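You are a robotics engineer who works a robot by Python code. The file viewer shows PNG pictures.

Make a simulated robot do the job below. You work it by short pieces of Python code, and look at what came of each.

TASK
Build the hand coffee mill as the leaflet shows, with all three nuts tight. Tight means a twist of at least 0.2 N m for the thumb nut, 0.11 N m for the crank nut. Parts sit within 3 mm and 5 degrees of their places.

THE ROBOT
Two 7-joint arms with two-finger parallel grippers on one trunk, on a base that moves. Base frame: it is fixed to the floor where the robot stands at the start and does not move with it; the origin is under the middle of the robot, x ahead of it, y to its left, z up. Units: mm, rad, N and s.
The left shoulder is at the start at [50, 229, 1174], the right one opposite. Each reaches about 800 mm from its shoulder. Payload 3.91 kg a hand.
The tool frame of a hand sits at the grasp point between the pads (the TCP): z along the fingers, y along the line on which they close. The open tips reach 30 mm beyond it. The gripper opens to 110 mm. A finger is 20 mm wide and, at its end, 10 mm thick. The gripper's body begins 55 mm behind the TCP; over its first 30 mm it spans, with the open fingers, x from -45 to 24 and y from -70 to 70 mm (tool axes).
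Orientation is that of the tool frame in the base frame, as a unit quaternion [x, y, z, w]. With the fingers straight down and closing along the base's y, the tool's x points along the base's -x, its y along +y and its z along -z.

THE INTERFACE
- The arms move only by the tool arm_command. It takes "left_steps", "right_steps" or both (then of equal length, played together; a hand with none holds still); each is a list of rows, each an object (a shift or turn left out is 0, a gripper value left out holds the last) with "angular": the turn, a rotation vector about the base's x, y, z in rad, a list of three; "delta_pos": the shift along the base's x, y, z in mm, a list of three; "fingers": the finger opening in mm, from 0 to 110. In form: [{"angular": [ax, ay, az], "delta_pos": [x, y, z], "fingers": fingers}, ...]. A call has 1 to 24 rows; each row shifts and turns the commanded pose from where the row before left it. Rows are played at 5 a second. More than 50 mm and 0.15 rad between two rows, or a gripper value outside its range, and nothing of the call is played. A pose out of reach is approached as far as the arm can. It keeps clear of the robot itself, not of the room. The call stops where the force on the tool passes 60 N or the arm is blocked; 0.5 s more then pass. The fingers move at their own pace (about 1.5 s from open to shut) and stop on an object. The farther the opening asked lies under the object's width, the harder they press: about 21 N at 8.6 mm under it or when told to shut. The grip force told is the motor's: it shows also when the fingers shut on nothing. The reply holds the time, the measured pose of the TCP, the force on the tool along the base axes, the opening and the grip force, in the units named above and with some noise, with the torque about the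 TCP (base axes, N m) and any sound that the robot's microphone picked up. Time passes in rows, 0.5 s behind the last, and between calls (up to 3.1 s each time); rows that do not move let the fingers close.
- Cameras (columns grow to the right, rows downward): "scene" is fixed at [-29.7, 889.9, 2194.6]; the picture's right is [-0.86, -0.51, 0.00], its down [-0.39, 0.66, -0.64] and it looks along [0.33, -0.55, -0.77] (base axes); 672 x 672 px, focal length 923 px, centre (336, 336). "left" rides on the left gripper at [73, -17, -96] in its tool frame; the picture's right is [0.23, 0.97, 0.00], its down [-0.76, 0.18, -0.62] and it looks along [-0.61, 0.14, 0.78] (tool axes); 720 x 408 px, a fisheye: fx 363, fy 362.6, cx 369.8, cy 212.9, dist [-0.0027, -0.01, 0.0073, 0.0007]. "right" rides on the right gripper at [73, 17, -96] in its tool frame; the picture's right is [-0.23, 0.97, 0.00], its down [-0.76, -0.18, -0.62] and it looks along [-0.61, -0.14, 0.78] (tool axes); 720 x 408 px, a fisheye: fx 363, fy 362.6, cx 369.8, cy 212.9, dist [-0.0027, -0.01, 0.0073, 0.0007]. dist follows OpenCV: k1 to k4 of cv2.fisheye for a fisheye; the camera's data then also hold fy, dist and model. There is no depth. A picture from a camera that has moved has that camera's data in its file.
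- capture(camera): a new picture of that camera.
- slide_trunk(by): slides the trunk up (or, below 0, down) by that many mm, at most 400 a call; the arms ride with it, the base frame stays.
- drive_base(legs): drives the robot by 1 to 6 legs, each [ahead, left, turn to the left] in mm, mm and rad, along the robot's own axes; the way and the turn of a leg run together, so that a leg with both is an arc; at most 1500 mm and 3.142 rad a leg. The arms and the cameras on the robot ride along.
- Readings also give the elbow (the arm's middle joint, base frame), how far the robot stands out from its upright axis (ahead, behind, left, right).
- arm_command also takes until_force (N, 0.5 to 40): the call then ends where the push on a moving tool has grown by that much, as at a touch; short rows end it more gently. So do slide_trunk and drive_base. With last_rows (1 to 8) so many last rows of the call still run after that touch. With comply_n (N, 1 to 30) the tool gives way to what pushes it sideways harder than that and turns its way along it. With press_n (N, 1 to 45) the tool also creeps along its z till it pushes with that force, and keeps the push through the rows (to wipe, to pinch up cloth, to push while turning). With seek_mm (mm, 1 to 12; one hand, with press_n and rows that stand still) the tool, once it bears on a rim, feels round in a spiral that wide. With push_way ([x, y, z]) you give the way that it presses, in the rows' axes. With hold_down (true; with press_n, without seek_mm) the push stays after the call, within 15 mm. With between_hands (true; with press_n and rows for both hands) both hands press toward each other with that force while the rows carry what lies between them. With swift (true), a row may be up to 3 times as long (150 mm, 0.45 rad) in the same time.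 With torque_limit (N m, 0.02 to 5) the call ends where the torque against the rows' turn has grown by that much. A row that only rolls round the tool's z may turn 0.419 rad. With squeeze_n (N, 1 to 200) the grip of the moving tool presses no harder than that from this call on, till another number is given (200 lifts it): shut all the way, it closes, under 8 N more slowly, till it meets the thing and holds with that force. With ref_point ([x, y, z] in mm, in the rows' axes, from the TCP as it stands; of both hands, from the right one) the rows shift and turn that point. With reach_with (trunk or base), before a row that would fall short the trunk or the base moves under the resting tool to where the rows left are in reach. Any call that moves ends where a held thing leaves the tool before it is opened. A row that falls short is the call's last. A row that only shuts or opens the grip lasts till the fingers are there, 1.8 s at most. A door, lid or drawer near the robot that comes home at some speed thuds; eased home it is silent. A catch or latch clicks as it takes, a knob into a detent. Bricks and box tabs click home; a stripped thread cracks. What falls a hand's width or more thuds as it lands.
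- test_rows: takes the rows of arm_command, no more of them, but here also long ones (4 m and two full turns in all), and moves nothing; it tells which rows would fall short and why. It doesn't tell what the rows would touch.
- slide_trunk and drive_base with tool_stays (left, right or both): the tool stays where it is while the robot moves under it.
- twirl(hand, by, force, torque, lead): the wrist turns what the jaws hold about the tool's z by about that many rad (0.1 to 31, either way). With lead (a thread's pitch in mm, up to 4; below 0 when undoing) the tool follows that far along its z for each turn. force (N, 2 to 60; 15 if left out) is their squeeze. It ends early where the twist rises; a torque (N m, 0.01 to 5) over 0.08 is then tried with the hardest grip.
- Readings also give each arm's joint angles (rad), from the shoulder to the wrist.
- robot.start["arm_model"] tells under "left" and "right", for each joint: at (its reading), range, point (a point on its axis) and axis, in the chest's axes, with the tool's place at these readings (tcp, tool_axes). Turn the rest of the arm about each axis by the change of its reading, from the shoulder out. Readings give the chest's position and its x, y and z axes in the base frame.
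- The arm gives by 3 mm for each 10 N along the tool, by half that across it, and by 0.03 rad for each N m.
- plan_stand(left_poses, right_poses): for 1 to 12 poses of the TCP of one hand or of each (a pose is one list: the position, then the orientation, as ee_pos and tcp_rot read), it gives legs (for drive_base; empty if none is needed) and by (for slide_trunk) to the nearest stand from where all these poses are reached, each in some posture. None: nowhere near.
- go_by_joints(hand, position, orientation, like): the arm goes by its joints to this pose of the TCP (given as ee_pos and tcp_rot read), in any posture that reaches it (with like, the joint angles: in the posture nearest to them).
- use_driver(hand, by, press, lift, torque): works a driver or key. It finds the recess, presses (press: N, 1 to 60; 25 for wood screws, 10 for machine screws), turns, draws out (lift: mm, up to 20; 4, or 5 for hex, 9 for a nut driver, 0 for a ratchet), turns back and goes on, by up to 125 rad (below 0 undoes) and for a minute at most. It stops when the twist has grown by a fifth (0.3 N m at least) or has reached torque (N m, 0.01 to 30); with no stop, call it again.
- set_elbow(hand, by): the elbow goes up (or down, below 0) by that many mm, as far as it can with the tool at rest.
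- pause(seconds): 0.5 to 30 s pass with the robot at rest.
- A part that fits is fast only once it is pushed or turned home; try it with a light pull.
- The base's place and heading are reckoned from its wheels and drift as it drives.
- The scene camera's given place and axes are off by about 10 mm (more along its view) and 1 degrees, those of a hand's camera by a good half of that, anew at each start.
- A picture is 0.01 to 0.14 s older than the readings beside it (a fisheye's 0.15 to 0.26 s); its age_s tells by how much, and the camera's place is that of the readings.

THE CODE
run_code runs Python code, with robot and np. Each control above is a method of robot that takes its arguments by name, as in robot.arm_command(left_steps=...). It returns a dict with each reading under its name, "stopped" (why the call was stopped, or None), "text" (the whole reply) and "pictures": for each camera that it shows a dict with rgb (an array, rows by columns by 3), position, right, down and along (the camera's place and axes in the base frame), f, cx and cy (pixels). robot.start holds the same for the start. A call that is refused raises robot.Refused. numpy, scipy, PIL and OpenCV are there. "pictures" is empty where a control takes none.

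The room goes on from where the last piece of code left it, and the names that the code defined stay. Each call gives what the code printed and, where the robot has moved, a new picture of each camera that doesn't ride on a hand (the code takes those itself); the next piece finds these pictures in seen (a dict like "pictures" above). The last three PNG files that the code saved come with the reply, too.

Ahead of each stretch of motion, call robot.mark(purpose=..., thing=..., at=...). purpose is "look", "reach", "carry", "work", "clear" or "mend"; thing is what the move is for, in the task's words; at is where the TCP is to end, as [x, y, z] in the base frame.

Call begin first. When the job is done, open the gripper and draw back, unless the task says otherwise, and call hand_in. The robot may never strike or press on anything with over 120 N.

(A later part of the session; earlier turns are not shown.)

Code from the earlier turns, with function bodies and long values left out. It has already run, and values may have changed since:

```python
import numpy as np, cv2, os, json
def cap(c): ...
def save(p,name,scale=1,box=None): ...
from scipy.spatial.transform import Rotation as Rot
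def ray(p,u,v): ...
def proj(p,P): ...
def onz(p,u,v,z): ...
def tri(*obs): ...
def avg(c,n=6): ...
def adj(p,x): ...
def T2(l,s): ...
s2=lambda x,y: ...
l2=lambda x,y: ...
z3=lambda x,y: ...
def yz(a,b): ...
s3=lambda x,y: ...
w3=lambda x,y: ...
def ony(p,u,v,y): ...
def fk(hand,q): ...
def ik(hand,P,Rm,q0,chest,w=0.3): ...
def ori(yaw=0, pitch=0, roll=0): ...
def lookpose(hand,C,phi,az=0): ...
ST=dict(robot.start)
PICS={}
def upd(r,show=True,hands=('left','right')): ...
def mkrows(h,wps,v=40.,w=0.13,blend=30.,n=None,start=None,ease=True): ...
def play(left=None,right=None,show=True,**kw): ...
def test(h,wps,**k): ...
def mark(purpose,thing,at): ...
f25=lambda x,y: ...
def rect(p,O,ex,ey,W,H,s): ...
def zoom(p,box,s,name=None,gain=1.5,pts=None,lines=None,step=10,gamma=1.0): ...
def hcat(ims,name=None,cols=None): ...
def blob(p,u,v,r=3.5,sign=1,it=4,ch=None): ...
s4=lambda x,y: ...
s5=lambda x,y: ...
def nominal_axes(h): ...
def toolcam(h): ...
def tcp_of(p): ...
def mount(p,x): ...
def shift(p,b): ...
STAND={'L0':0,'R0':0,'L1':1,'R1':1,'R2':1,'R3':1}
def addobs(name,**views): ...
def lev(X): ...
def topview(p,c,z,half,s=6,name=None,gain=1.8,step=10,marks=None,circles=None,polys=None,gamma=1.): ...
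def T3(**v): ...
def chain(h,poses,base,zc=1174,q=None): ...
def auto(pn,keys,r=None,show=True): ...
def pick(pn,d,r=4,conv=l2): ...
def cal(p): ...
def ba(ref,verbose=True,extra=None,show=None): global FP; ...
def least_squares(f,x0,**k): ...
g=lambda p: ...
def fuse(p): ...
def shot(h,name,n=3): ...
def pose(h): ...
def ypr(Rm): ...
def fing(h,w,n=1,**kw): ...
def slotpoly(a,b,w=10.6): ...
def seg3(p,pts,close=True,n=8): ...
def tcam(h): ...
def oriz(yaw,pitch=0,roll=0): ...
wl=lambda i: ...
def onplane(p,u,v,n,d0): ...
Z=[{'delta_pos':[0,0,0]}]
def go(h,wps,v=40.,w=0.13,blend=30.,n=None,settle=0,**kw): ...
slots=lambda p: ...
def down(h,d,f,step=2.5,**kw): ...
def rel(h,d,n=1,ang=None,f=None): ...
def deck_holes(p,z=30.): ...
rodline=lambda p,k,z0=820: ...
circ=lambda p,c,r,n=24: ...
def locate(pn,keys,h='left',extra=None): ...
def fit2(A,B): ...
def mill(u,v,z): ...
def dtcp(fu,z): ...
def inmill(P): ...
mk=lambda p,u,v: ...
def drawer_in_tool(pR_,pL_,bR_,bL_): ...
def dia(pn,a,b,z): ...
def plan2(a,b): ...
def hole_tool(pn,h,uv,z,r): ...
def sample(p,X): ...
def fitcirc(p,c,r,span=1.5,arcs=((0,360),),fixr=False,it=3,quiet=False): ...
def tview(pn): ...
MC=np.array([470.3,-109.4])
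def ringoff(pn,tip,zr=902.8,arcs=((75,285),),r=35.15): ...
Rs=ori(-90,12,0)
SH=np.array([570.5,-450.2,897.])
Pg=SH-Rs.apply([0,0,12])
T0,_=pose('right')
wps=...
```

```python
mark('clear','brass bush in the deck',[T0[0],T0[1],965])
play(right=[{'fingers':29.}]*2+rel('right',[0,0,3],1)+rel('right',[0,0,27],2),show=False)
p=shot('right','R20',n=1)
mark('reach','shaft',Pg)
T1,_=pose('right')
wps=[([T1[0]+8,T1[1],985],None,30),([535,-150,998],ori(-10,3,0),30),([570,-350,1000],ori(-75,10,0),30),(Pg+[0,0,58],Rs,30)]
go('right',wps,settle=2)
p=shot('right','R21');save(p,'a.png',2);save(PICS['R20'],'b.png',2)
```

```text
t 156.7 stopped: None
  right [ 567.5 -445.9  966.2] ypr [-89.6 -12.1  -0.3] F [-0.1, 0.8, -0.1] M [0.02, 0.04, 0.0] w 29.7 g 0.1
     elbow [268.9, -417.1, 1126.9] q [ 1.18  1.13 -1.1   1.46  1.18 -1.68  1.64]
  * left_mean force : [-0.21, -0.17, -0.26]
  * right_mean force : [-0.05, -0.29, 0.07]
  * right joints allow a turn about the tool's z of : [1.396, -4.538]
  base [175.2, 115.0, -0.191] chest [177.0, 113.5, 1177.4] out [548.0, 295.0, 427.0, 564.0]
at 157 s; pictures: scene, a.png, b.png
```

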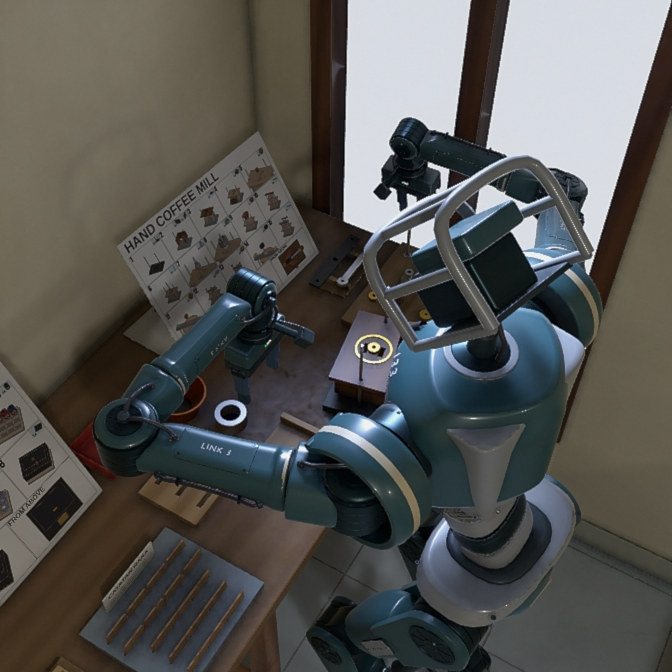

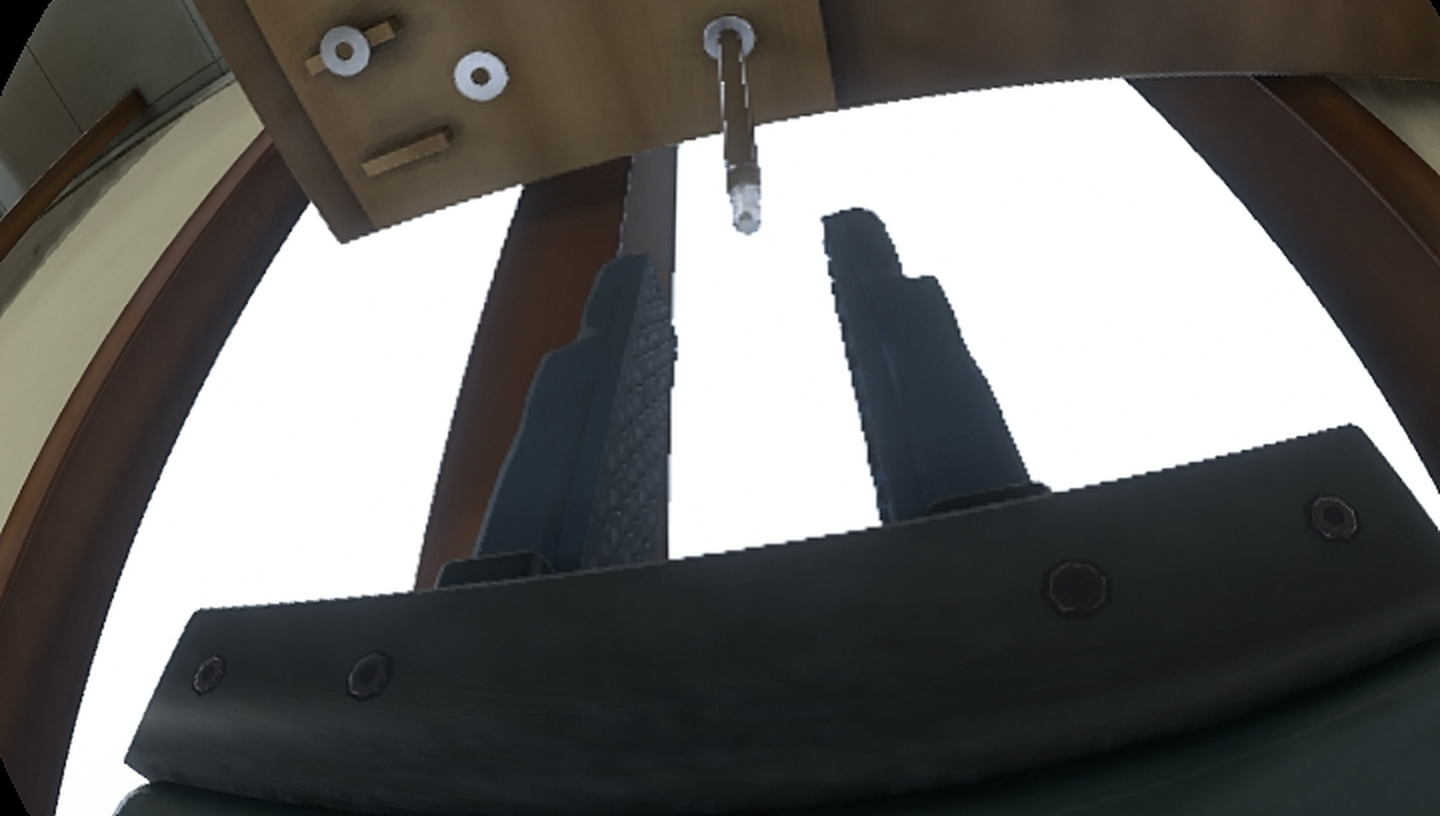

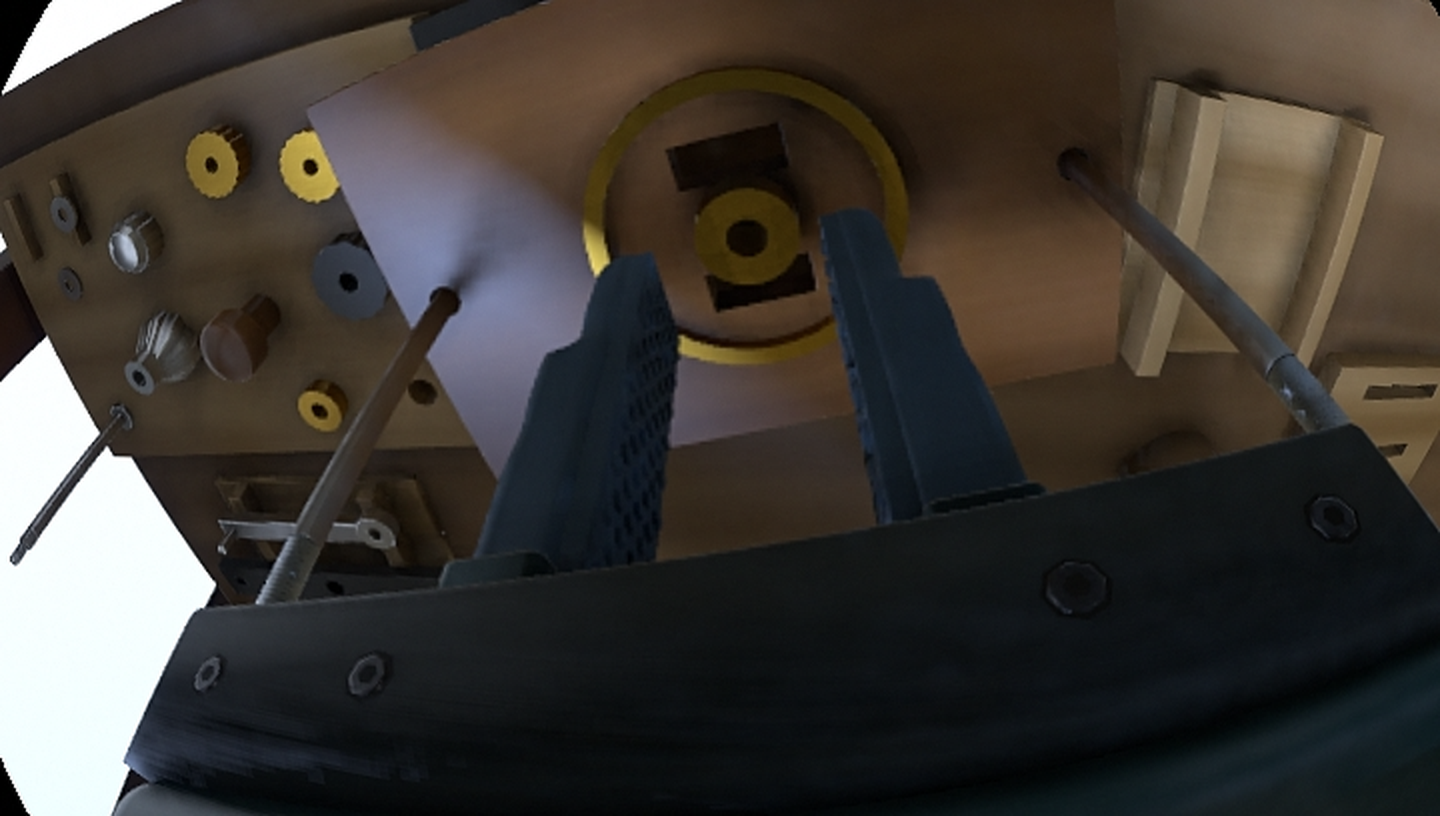

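```python
p=cal('R21')
S=lambda p,*a:seg3(p,[np.array(x,float) for x in a],close=False)
im=zoom(p,(335,0,405,125),8,gain=1.0,lines=[circ(p,[570.5,-450.2,818],8.8),circ(p,[570.5,-450.2,924],2.5),circ(p,[570.5,-450.2,902],4)])
p2=cal('R20')
im2=zoom(p2,(0,190,75,295),9,gain=1.0,lines=[circ(p2,[570.5,-450.2,818],8.8),circ(p2,[570.5,-450.2,924],2.5),circ(p2,[570.5,-450.2,902],4)])
hcat([im,im2],'a.png') if True else None
c,r_=fitcirc(p,[570.5,-450.2,818],8.8,arcs=((-50,230),))
print(PICS['R21']['T'])
```

```text
circle [ 569.19 -450.58  818.  ] r 8.16 n 70 med 0.05
[ 567.9  -446.73  966.71]
at 157 s; pictures: a.png
```

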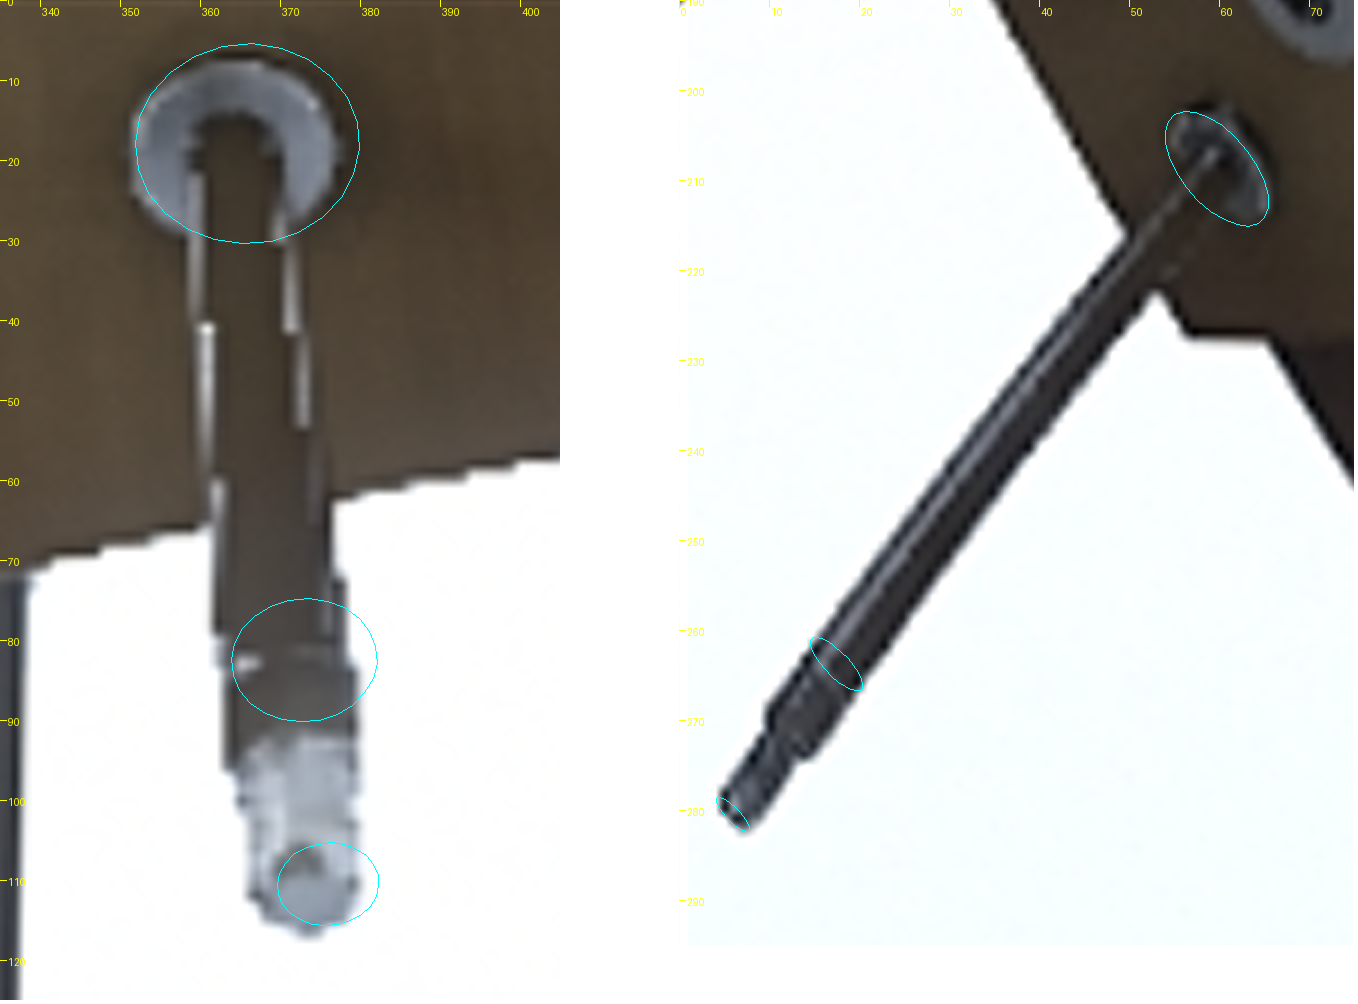

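```python
SH=np.array([569.3,-450.5,897.]);Pg=SH-Rs.apply([0,0,12]);print(Pg)
play(right=rel('right',[-0.3,-0.1,-10],1,f=22)+rel('right',[-0.6,-0.2,-40],2)+rel('right',[0,0,-8],1)+Z)
p=shot('right','R22');p=cal('R22')
zoom(p,(250,0,470,260),4,name='a.png',gain=1.0,lines=[circ(p,[569.3,-450.5,818],8.2),circ(p,[569.3,-450.5,924],2.5),circ(p,[569.3,-450.5,902],4),circ(p,[569.3,-450.5,870],4)])
print(PICS['R22']['T'])
```

```text
[ 569.3  -448.01  908.74]
t 158.1 stopped: None
  right [ 568.5 -445.9  909.7] ypr [-89.5 -12.1  -0.3] F [0.3, -0.3, 0.1] M [0.0, 0.0, 0.01] w 21.7 g 0.2
     elbow [270.6, -409.9, 1114.4] q [ 1.09  1.11 -1.15  1.43  1.16 -1.54  1.66]
  * right joints allow a turn about the tool's z of : [1.396, -4.712]
  base [175.2, 115.0, -0.191] chest [176.3, 113.9, 1177.8] out [549.0, 295.0, 427.0, 561.0]
[ 568.15 -447.02  909.81]
at 158 s; pictures: scene, a.png
```

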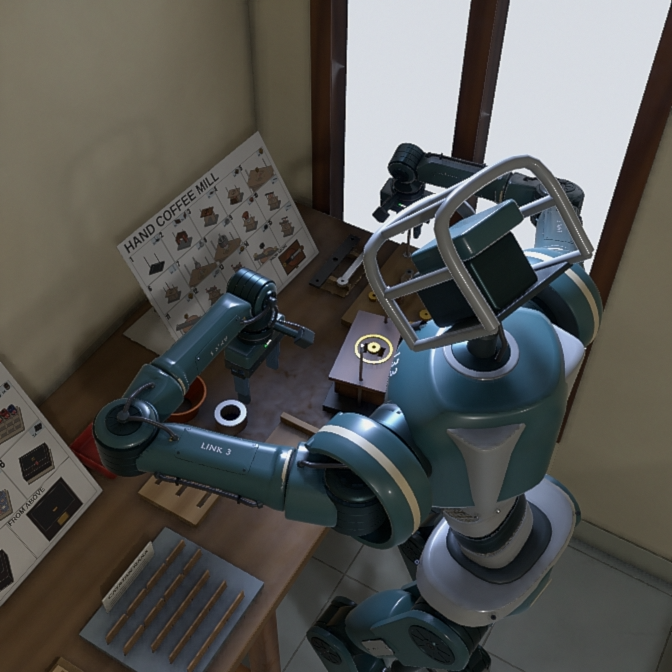

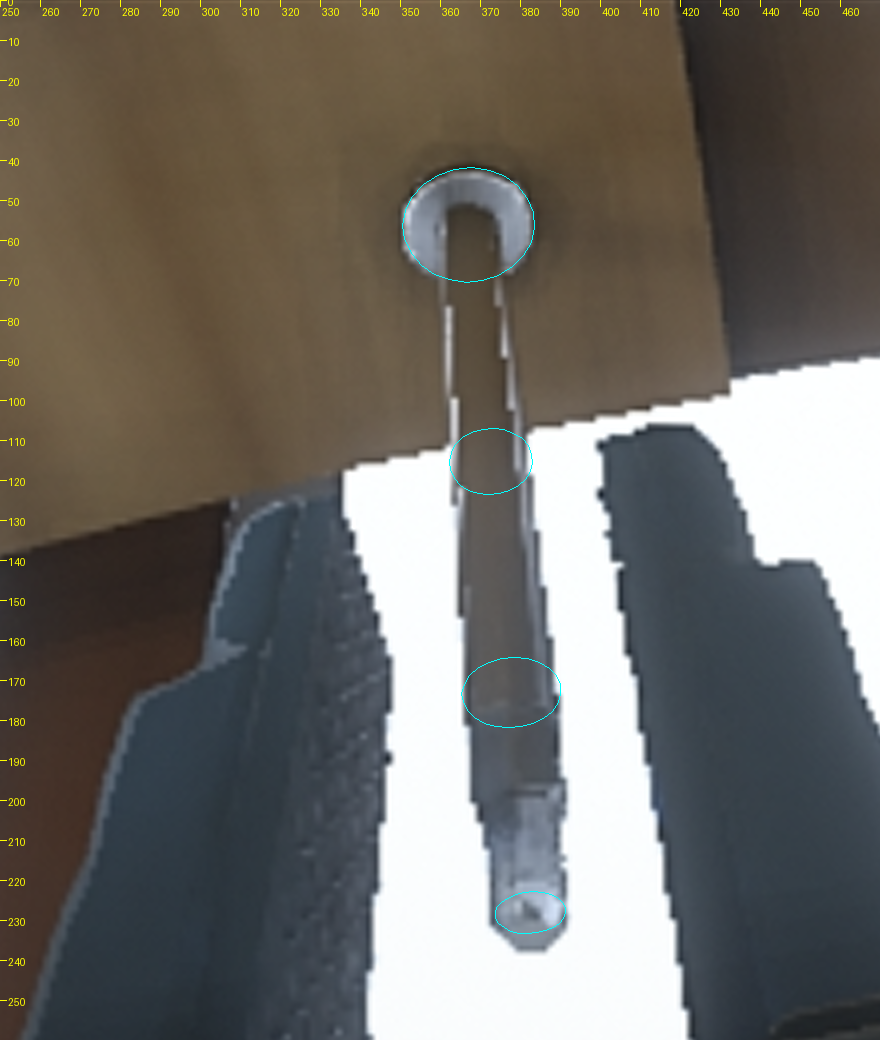

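```python
play(right=rel('right',[1.0,-0.5,0],1)+[{'fingers':0.}]+Z)
p=shot('right','R23');print(PICS['R23']['T'])
if 5<ST['right_opening'] <9 if 'right_opening' in ST else True: pass
print([k for k in ST if k.startswith('right')])
```

```text
t 159.1 stopped: None
  right [ 568.  -447.4  909.3] ypr [-89.5 -12.1  -0.3] F [0.7, 0.2, -0.2] M [-0.01, -0.03, -0.01] w 7.2 g 21.1
     elbow [270.7, -415.0, 1113.9] q [ 1.09  1.11 -1.15  1.42  1.16 -1.54  1.65]
  * left_mean force : [0.05, -0.26, 0.47]
  * right_mean force : [0.1, -0.05, 0.33]
  * right joints allow a turn about the tool's z of : [1.396, -4.712]
  base [175.2, 115.0, -0.191] chest [176.3, 113.9, 1177.8] out [550.0, 295.0, 427.0, 561.0]
[ 568.06 -448.1   908.83]
['right_ee_pos', 'right_tcp_rot', 'right_contact_force', 'right_moment', 'right_grip_width', 'right_grasp_force', 'right_joint angles', 'right_elbow', "right joints allow a turn about the tool's z of", 'right_mean force']
at 159 s; pictures: scene
```

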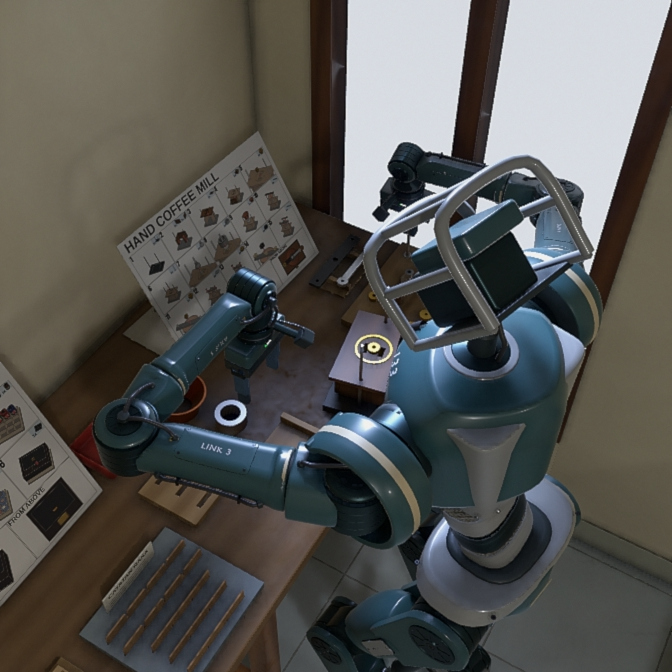

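```python
P23=PICS['R23'];p=cal('R23')
c,r_=fitcirc(p,[569.3,-450.5,818],8.2,arcs=((-30,210),))
COL=P23['R'].inv().apply(c-P23['T']);AX=P23['R'].inv().apply([0,0,1]);print(COL,AX)
Rm_=Rot.from_rotvec([0,0,np.radians(42)])*P23['R']
Pm=mill(0,0,909.5)-Rm_.apply(COL);print(Pm,ypr(Rm_))
chain('right',[('m',Pm+[0,0,40],Rm_),('m',Pm,Rm_)],(175.2,115,-0.191),1179)
mark('carry','shaft',Pm)
r=play(right=rel('right',[0,0,6],1)+rel('right',[0,0,24],2),show=False)
print(r['stopped'],ST['right_contact_force'],ST['right_grip_width'])
p=shot('right','R24',n=1)
T1,R1=pose('right')
if not r['stopped']:
    wps=[(T1+[0,3,35],None,None),([580,-290,1055],Rot.from_rotvec([0,0,np.radians(20)])*P23['R'],None),([555,-115,1058],Rm_,None),(Pm+[0,0,52],Rm_,None),(Pm+[0,0,38],Rm_,None)]
    go('right',wps,settle=2)
    p=shot('right','R25');save(p,'a.png',2)
```

```text
circle [ 567.52 -449.42  818.  ] r 8.23 n 60 med 0.06
[17.74 -0.18 89.09] [-0.21 -0.   -0.98]
[ 469.82 -108.06 1000.33] [-47.52 -12.09  -0.24]
  m err 0.0 [ 1.38  0.75 -1.18  2.36  1.48 -1.98  2.17] elbow [ 375. -359. 1142.] wrist local [ 300. -139.   47.]
  m err 0.0 [ 1.3   0.77 -1.26  2.37  1.34 -1.91  2.15] elbow [ 367. -362. 1122.] wrist local [ 300. -139.    7.]
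None [-0.4, -0.2, -0.5] 7.2
t 163.3 stopped: None
  right [ 470.3 -111.4 1036.6] ypr [-47.9 -12.1  -0.1] F [0.1, -0.4, -0.3] M [0.01, 0.02, 0.02] w 7.2 g 21.1
     elbow [365.7, -372.8, 1201.6] q [ 1.67  0.81 -1.49  2.36  1.56 -1.75  2.19]
  * left_mean force : [0.38, 0.16, 0.2]
  * right_mean force : [-0.03, 0.19, -0.51]
  * right joints allow a turn about the tool's z of : [0.698, -5.061]
  base [175.2, 115.0, -0.191] chest [176.7, 112.5, 1178.0] out [435.0, 295.0, 427.0, 499.0]
at 163 s; pictures: scene, a.png
```

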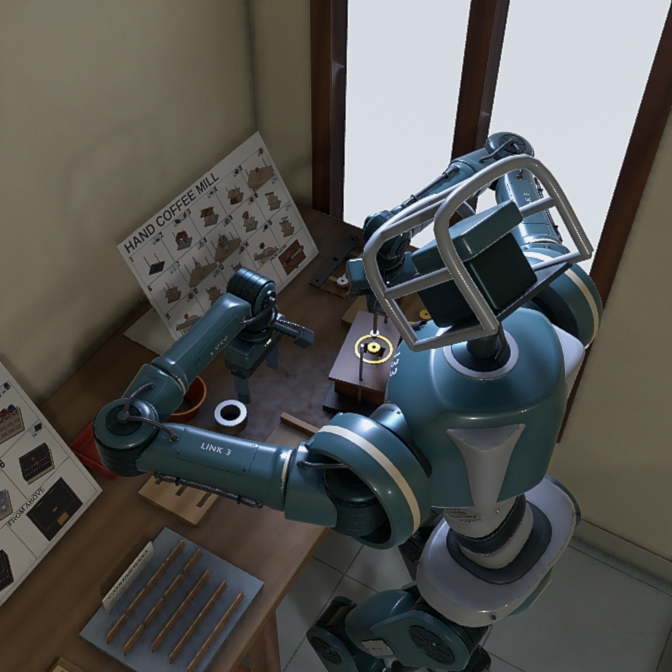

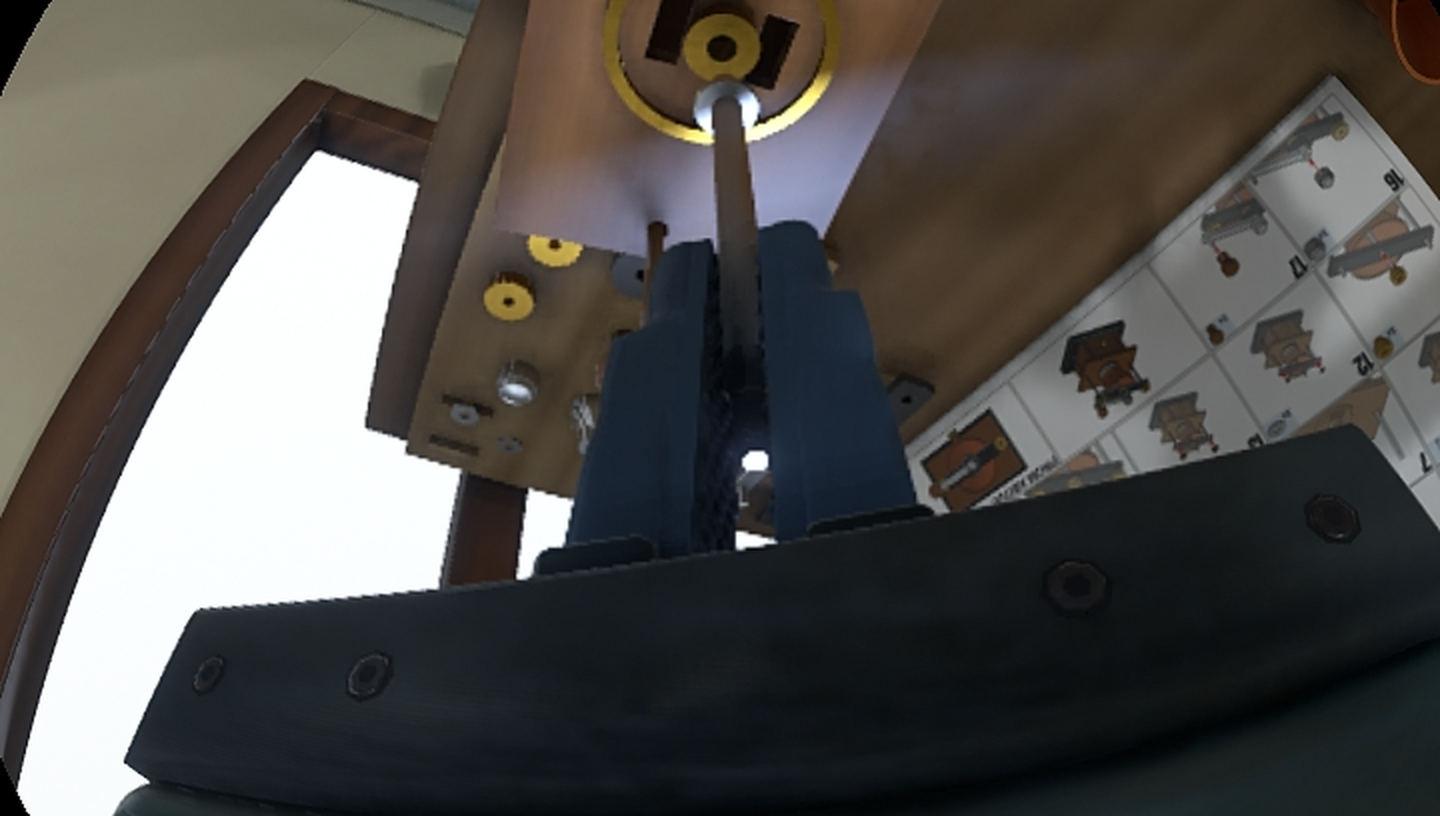

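```python
def shaftoff(pn,draw=None):
    P_=PICS[pn];p=cal(P_)
    B=P_['T']+P_['R'].apply(COL)
    c,r_=fitcirc(p,B,8.2,arcs=((-10,270),))
    cb,rb=fitcirc(p,[MC[0],MC[1],907.9],11,arcs=((20,245),),span=2.5)
    cr,rr=fitcirc(p,[MC[0],MC[1],902.8],35.15,arcs=((-120,-65),(-25,50),(215,240)),span=2.5,fixr=True)
    print('TCP',P_['T'],'collar pred',B,'off',(cb-c)[:2],(cr-c)[:2])
    if draw: zoom(p,(290,0,430,110),9,name=draw,gain=1.5,lines=[circ(p,c,8.2),circ(p,cb,rb),circ(p,cb,4.3),circ(p,cr,35.15,60)])
    return cb-c
shaftoff('R25','a.png')
p=cal('R24');zoom(p,(290,0,430,110),6,name='b.png',gain=1.5)
sc=seen['scene'];zoom(sc,(350,300,400,365),12,name='c.png')
```

```text
circle [ 470.49 -112.84  945.86] r 8.07 n 70 med 0.05
circle [ 469.39 -110.87  907.9 ] r 11.20 n 57 med 0.05
circle [ 469.76 -111.38  902.8 ] r 35.15 n 40 med 0.08
TCP [ 470.09 -111.48 1036.69] collar pred [ 470.64 -112.78  945.86] off [-1.1   1.97] [-0.73  1.45]
at 163 s; pictures: a.png, b.png, c.png
```

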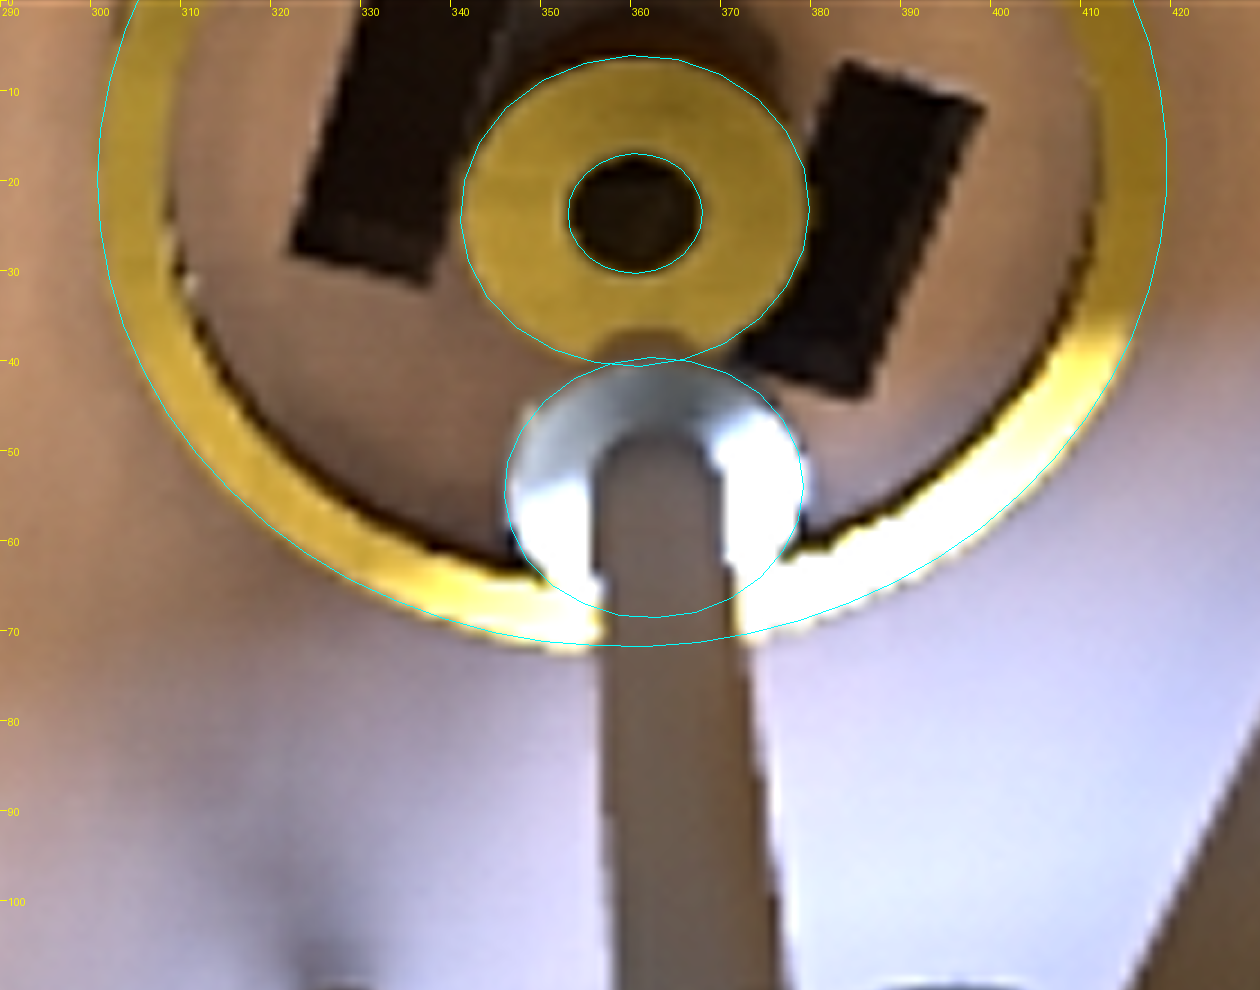

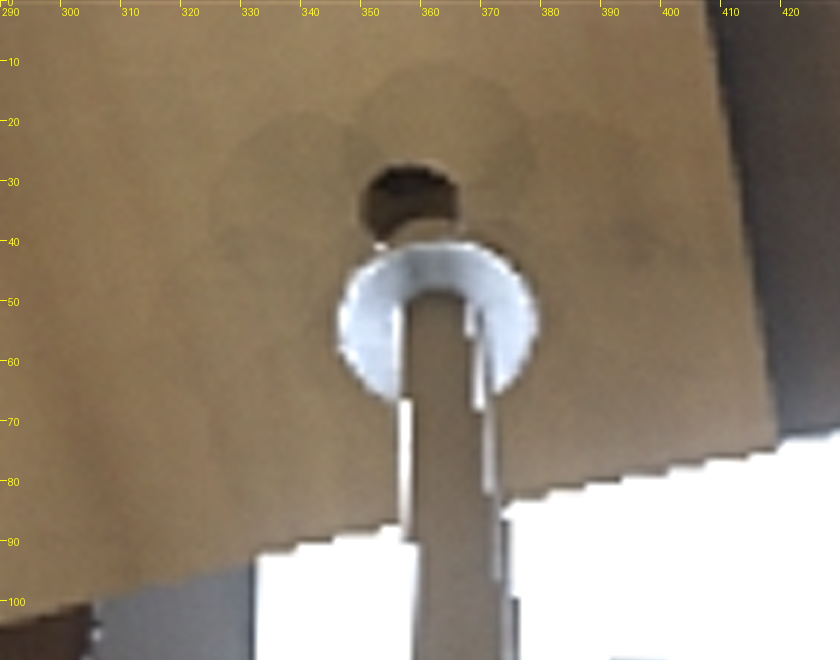

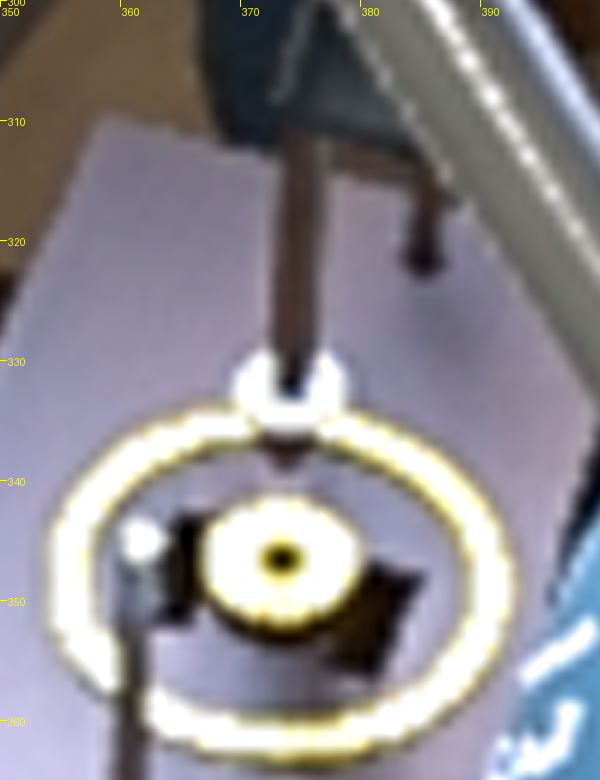

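```python
play(right=rel('right',[-1.0,1.7,-19],3)+Z*2)
shot('right','R26');d=shaftoff('R26','a.png')
```

```text
t 164.4 stopped: None
  right [ 468.9 -105.6 1015.7] ypr [-47.9 -12.1  -0.1] F [0.7, -0.1, -1.3] M [-0.02, 0.01, 0.0] w 7.2 g 20.8
     elbow [371.6, -369.4, 1190.5] q [ 1.63  0.79 -1.53  2.38  1.5  -1.73  2.22]
  * left_mean force : [0.59, 0.59, -0.15]
  * right_mean force : [0.6, 0.14, -0.86]
  * right joints allow a turn about the tool's z of : [0.698, -5.236]
  base [175.2, 115.0, -0.191] chest [176.8, 112.5, 1178.0] out [435.0, 295.0, 427.0, 494.0]
circle [ 469.39 -107.91  924.96] r 8.07 n 70 med 0.10
circle [ 470.24 -110.16  907.9 ] r 11.25 n 57 med 0.06
circle [ 470.44 -110.35  902.8 ] r 35.15 n 40 med 0.10
TCP [ 468.83 -106.6  1015.79] collar pred [ 469.45 -107.86  924.96] off [ 0.85 -2.25] [ 1.04 -2.45]
at 164 s; pictures: scene, a.png
```

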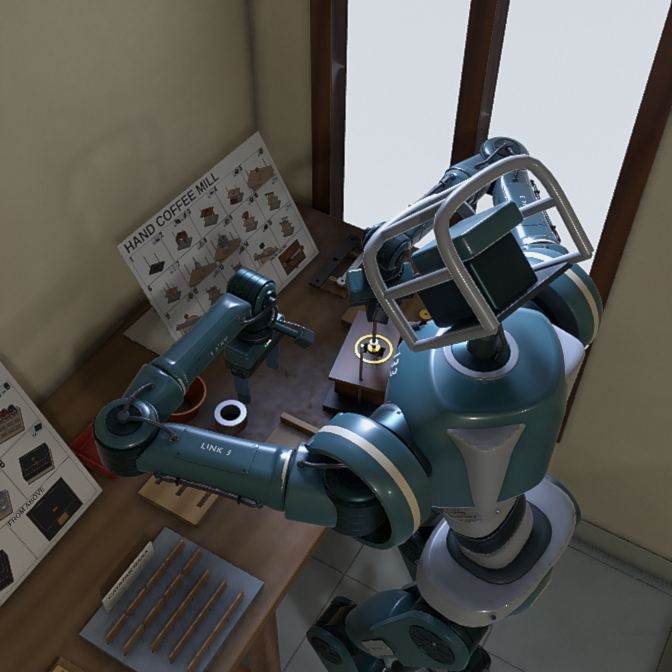

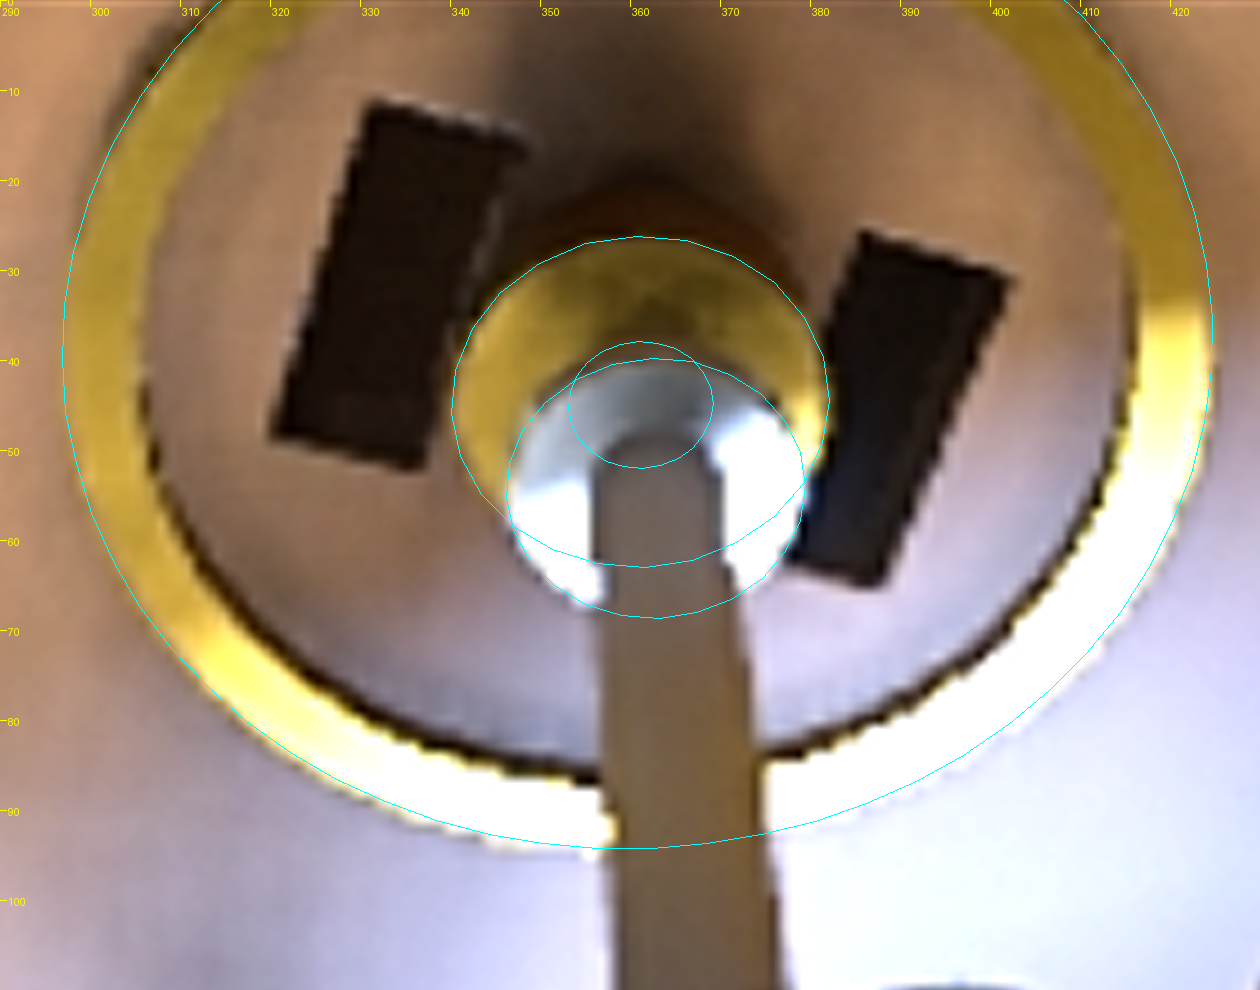

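```python
play(right=rel('right',[0.85,-2.1,-0.5],2)+Z*2)
shot('right','R27');d=shaftoff('R27')
```

```text
t 165.3 stopped: None
  right [ 467.6 -108.  1017.1] ypr [-47.9 -12.1  -0.1] F [-0.1, 0.1, -1.1] M [-0.05, -0.01, -0.01] w 7.2 g 21.0
     elbow [366.0, -367.9, 1192.5] q [ 1.63  0.8  -1.52  2.38  1.5  -1.73  2.21]
  * left_mean force : [-0.02, 0.08, 0.5]
  * right_mean force : [-0.19, 0.11, -0.42]
  * right joints allow a turn about the tool's z of : [0.698, -5.236]
  base [175.2, 115.0, -0.191] chest [176.8, 112.5, 1178.0] out [435.0, 295.0, 427.0, 497.0]
circle [ 469.4  -109.62  926.79] r 8.07 n 70 med 0.07
circle [ 470.29 -110.15  907.9 ] r 11.16 n 57 med 0.05
circle [ 470.68 -110.8   902.8 ] r 35.15 n 40 med 0.05
TCP [ 468.79 -108.34 1017.62] collar pred [ 469.45 -109.61  926.79] off [ 0.89 -0.53] [ 1.29 -1.18]
at 165 s; pictures: scene
```

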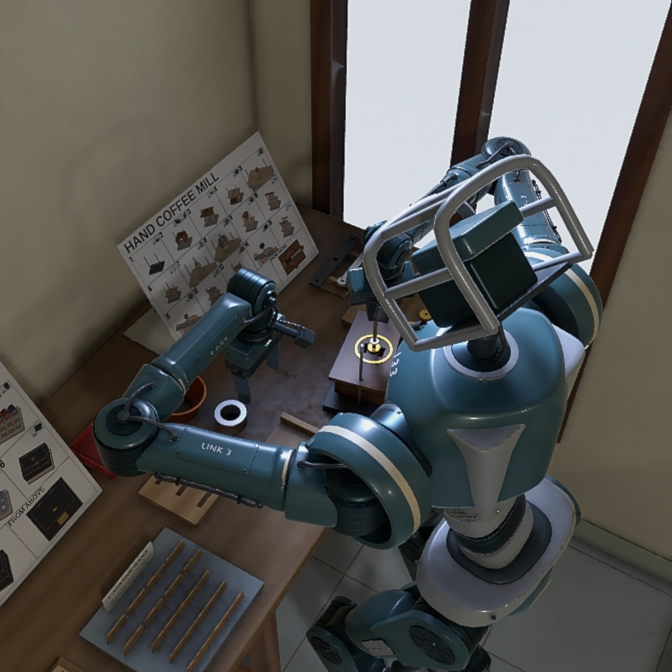

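```python
r=play(right=rel('right',[0.5,-0.4,-2],1)+rel('right',[0,0,-10],7),until_force=3)
robot.pause(seconds=0.5) if r['stopped'] else None
shot('right','R28');d=shaftoff('R28','a.png')
```

```text
t 167.2 stopped: None
  right [ 470.3 -108.1 1007.1] ypr [-47.9 -12.1  -0.1] F [-0.3, 0.7, -0.9] M [0.0, 0.0, 0.0] w 7.2 g 20.6
     elbow [369.2, -371.8, 1186.0] q [ 1.61  0.8  -1.54  2.38  1.46 -1.72  2.21]
  * right joints allow a turn about the tool's z of : [0.873, -5.236]
  base [175.2, 115.0, -0.191] chest [176.8, 112.5, 1178.0] out [435.0, 295.0, 427.0, 496.0]
circle [ 471.28 -110.1   916.09] r 8.10 n 70 med 0.11
circle [ 470.58 -109.86  907.9 ] r 11.09 n 57 med 0.06
circle [ 470.88 -110.24  902.8 ] r 35.15 n 40 med 0.05
TCP [ 470.73 -108.79 1006.92] collar pred [ 471.33 -110.03  916.09] off [-0.7   0.24] [-0.4  -0.14]
at 167 s; pictures: scene, a.png
```

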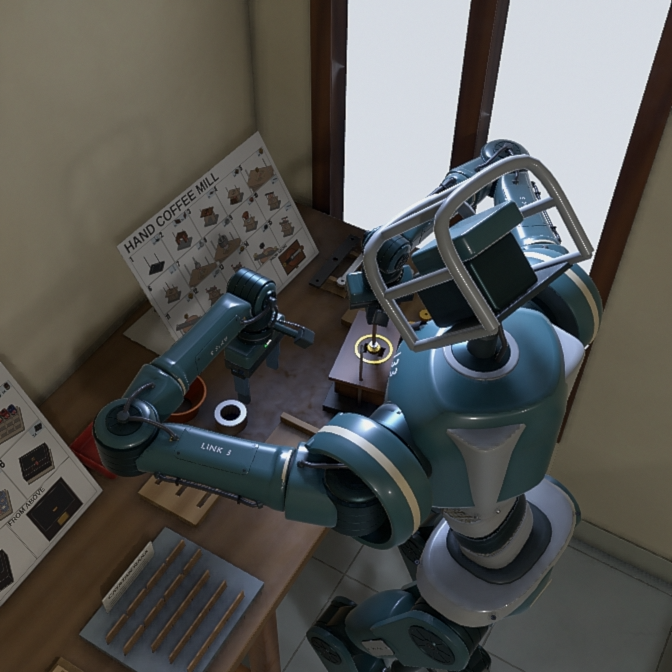

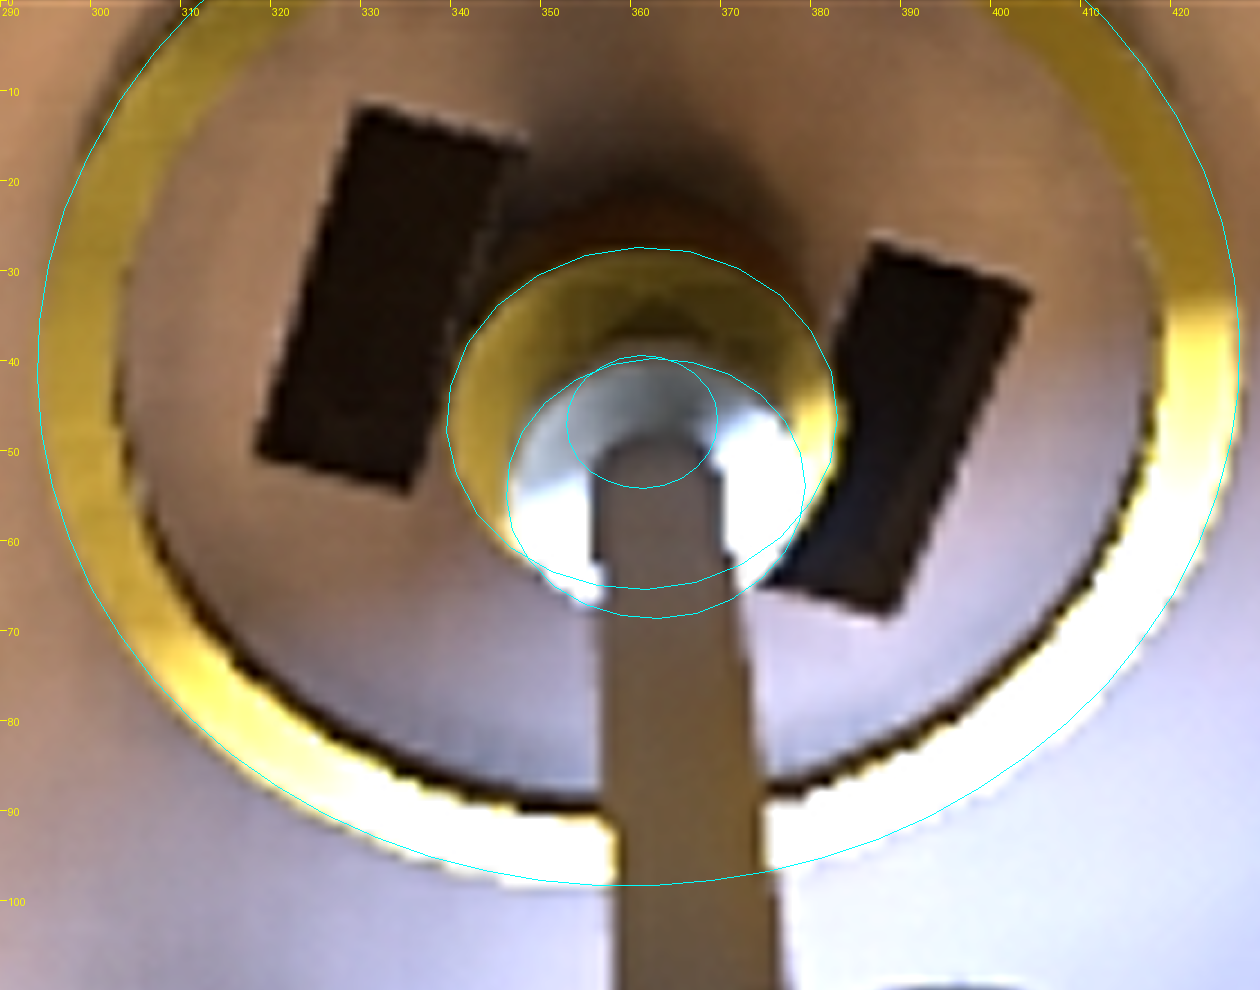

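```python
mark('work','shaft into the bush',Pm)
r=play(right=rel('right',[-0.2,0,-4],2)+Z*4,press_n=5,push_way=[0,0,-1])
shot('right','R29');d=shaftoff('R29')
# cone details from stored pictures
ims=[]
for k,box in (('R13',(70,55,170,155)),('R12',(325,0,425,100)),('R20',(40,135,120,215)),('b1_in',(25,155,105,235))):
    ims.append(zoom(cal(k),box,480/(box[2]-box[0]),gain=1.2))
hcat(ims,'a.png')
```

```text
t 168.6 stopped: None
  right [ 469.  -106.1 1002. ] ypr [-47.9 -12.2  -0.1] F [0.7, -0.7, 3.4] M [-0.02, 0.02, 0.0] w 7.2 g 21.0
     elbow [371.0, -372.3, 1181.8] q [ 1.6   0.8  -1.55  2.38  1.44 -1.71  2.21]
  * left_mean force : [-0.24, -0.06, 0.1]
  * right_mean force : [-0.22, -0.48, 6.0]
  * right joints allow a turn about the tool's z of : [0.873, -5.236]
  base [175.2, 115.0, -0.191] chest [176.6, 112.5, 1177.9] out [435.0, 295.0, 427.0, 495.0]
circle [ 469.75 -108.81  911.04] r 7.94 n 70 med 0.08
circle [ 469.98 -109.31  907.9 ] r 11.27 n 57 med 0.09
circle [ 469.99 -109.95  902.8 ] r 35.15 n 40 med 0.05
TCP [ 469.28 -107.47 1001.87] collar pred [ 470.03 -108.82  911.04] off [ 0.22 -0.5 ] [ 0.24 -1.14]
at 169 s; pictures: scene, a.png
```

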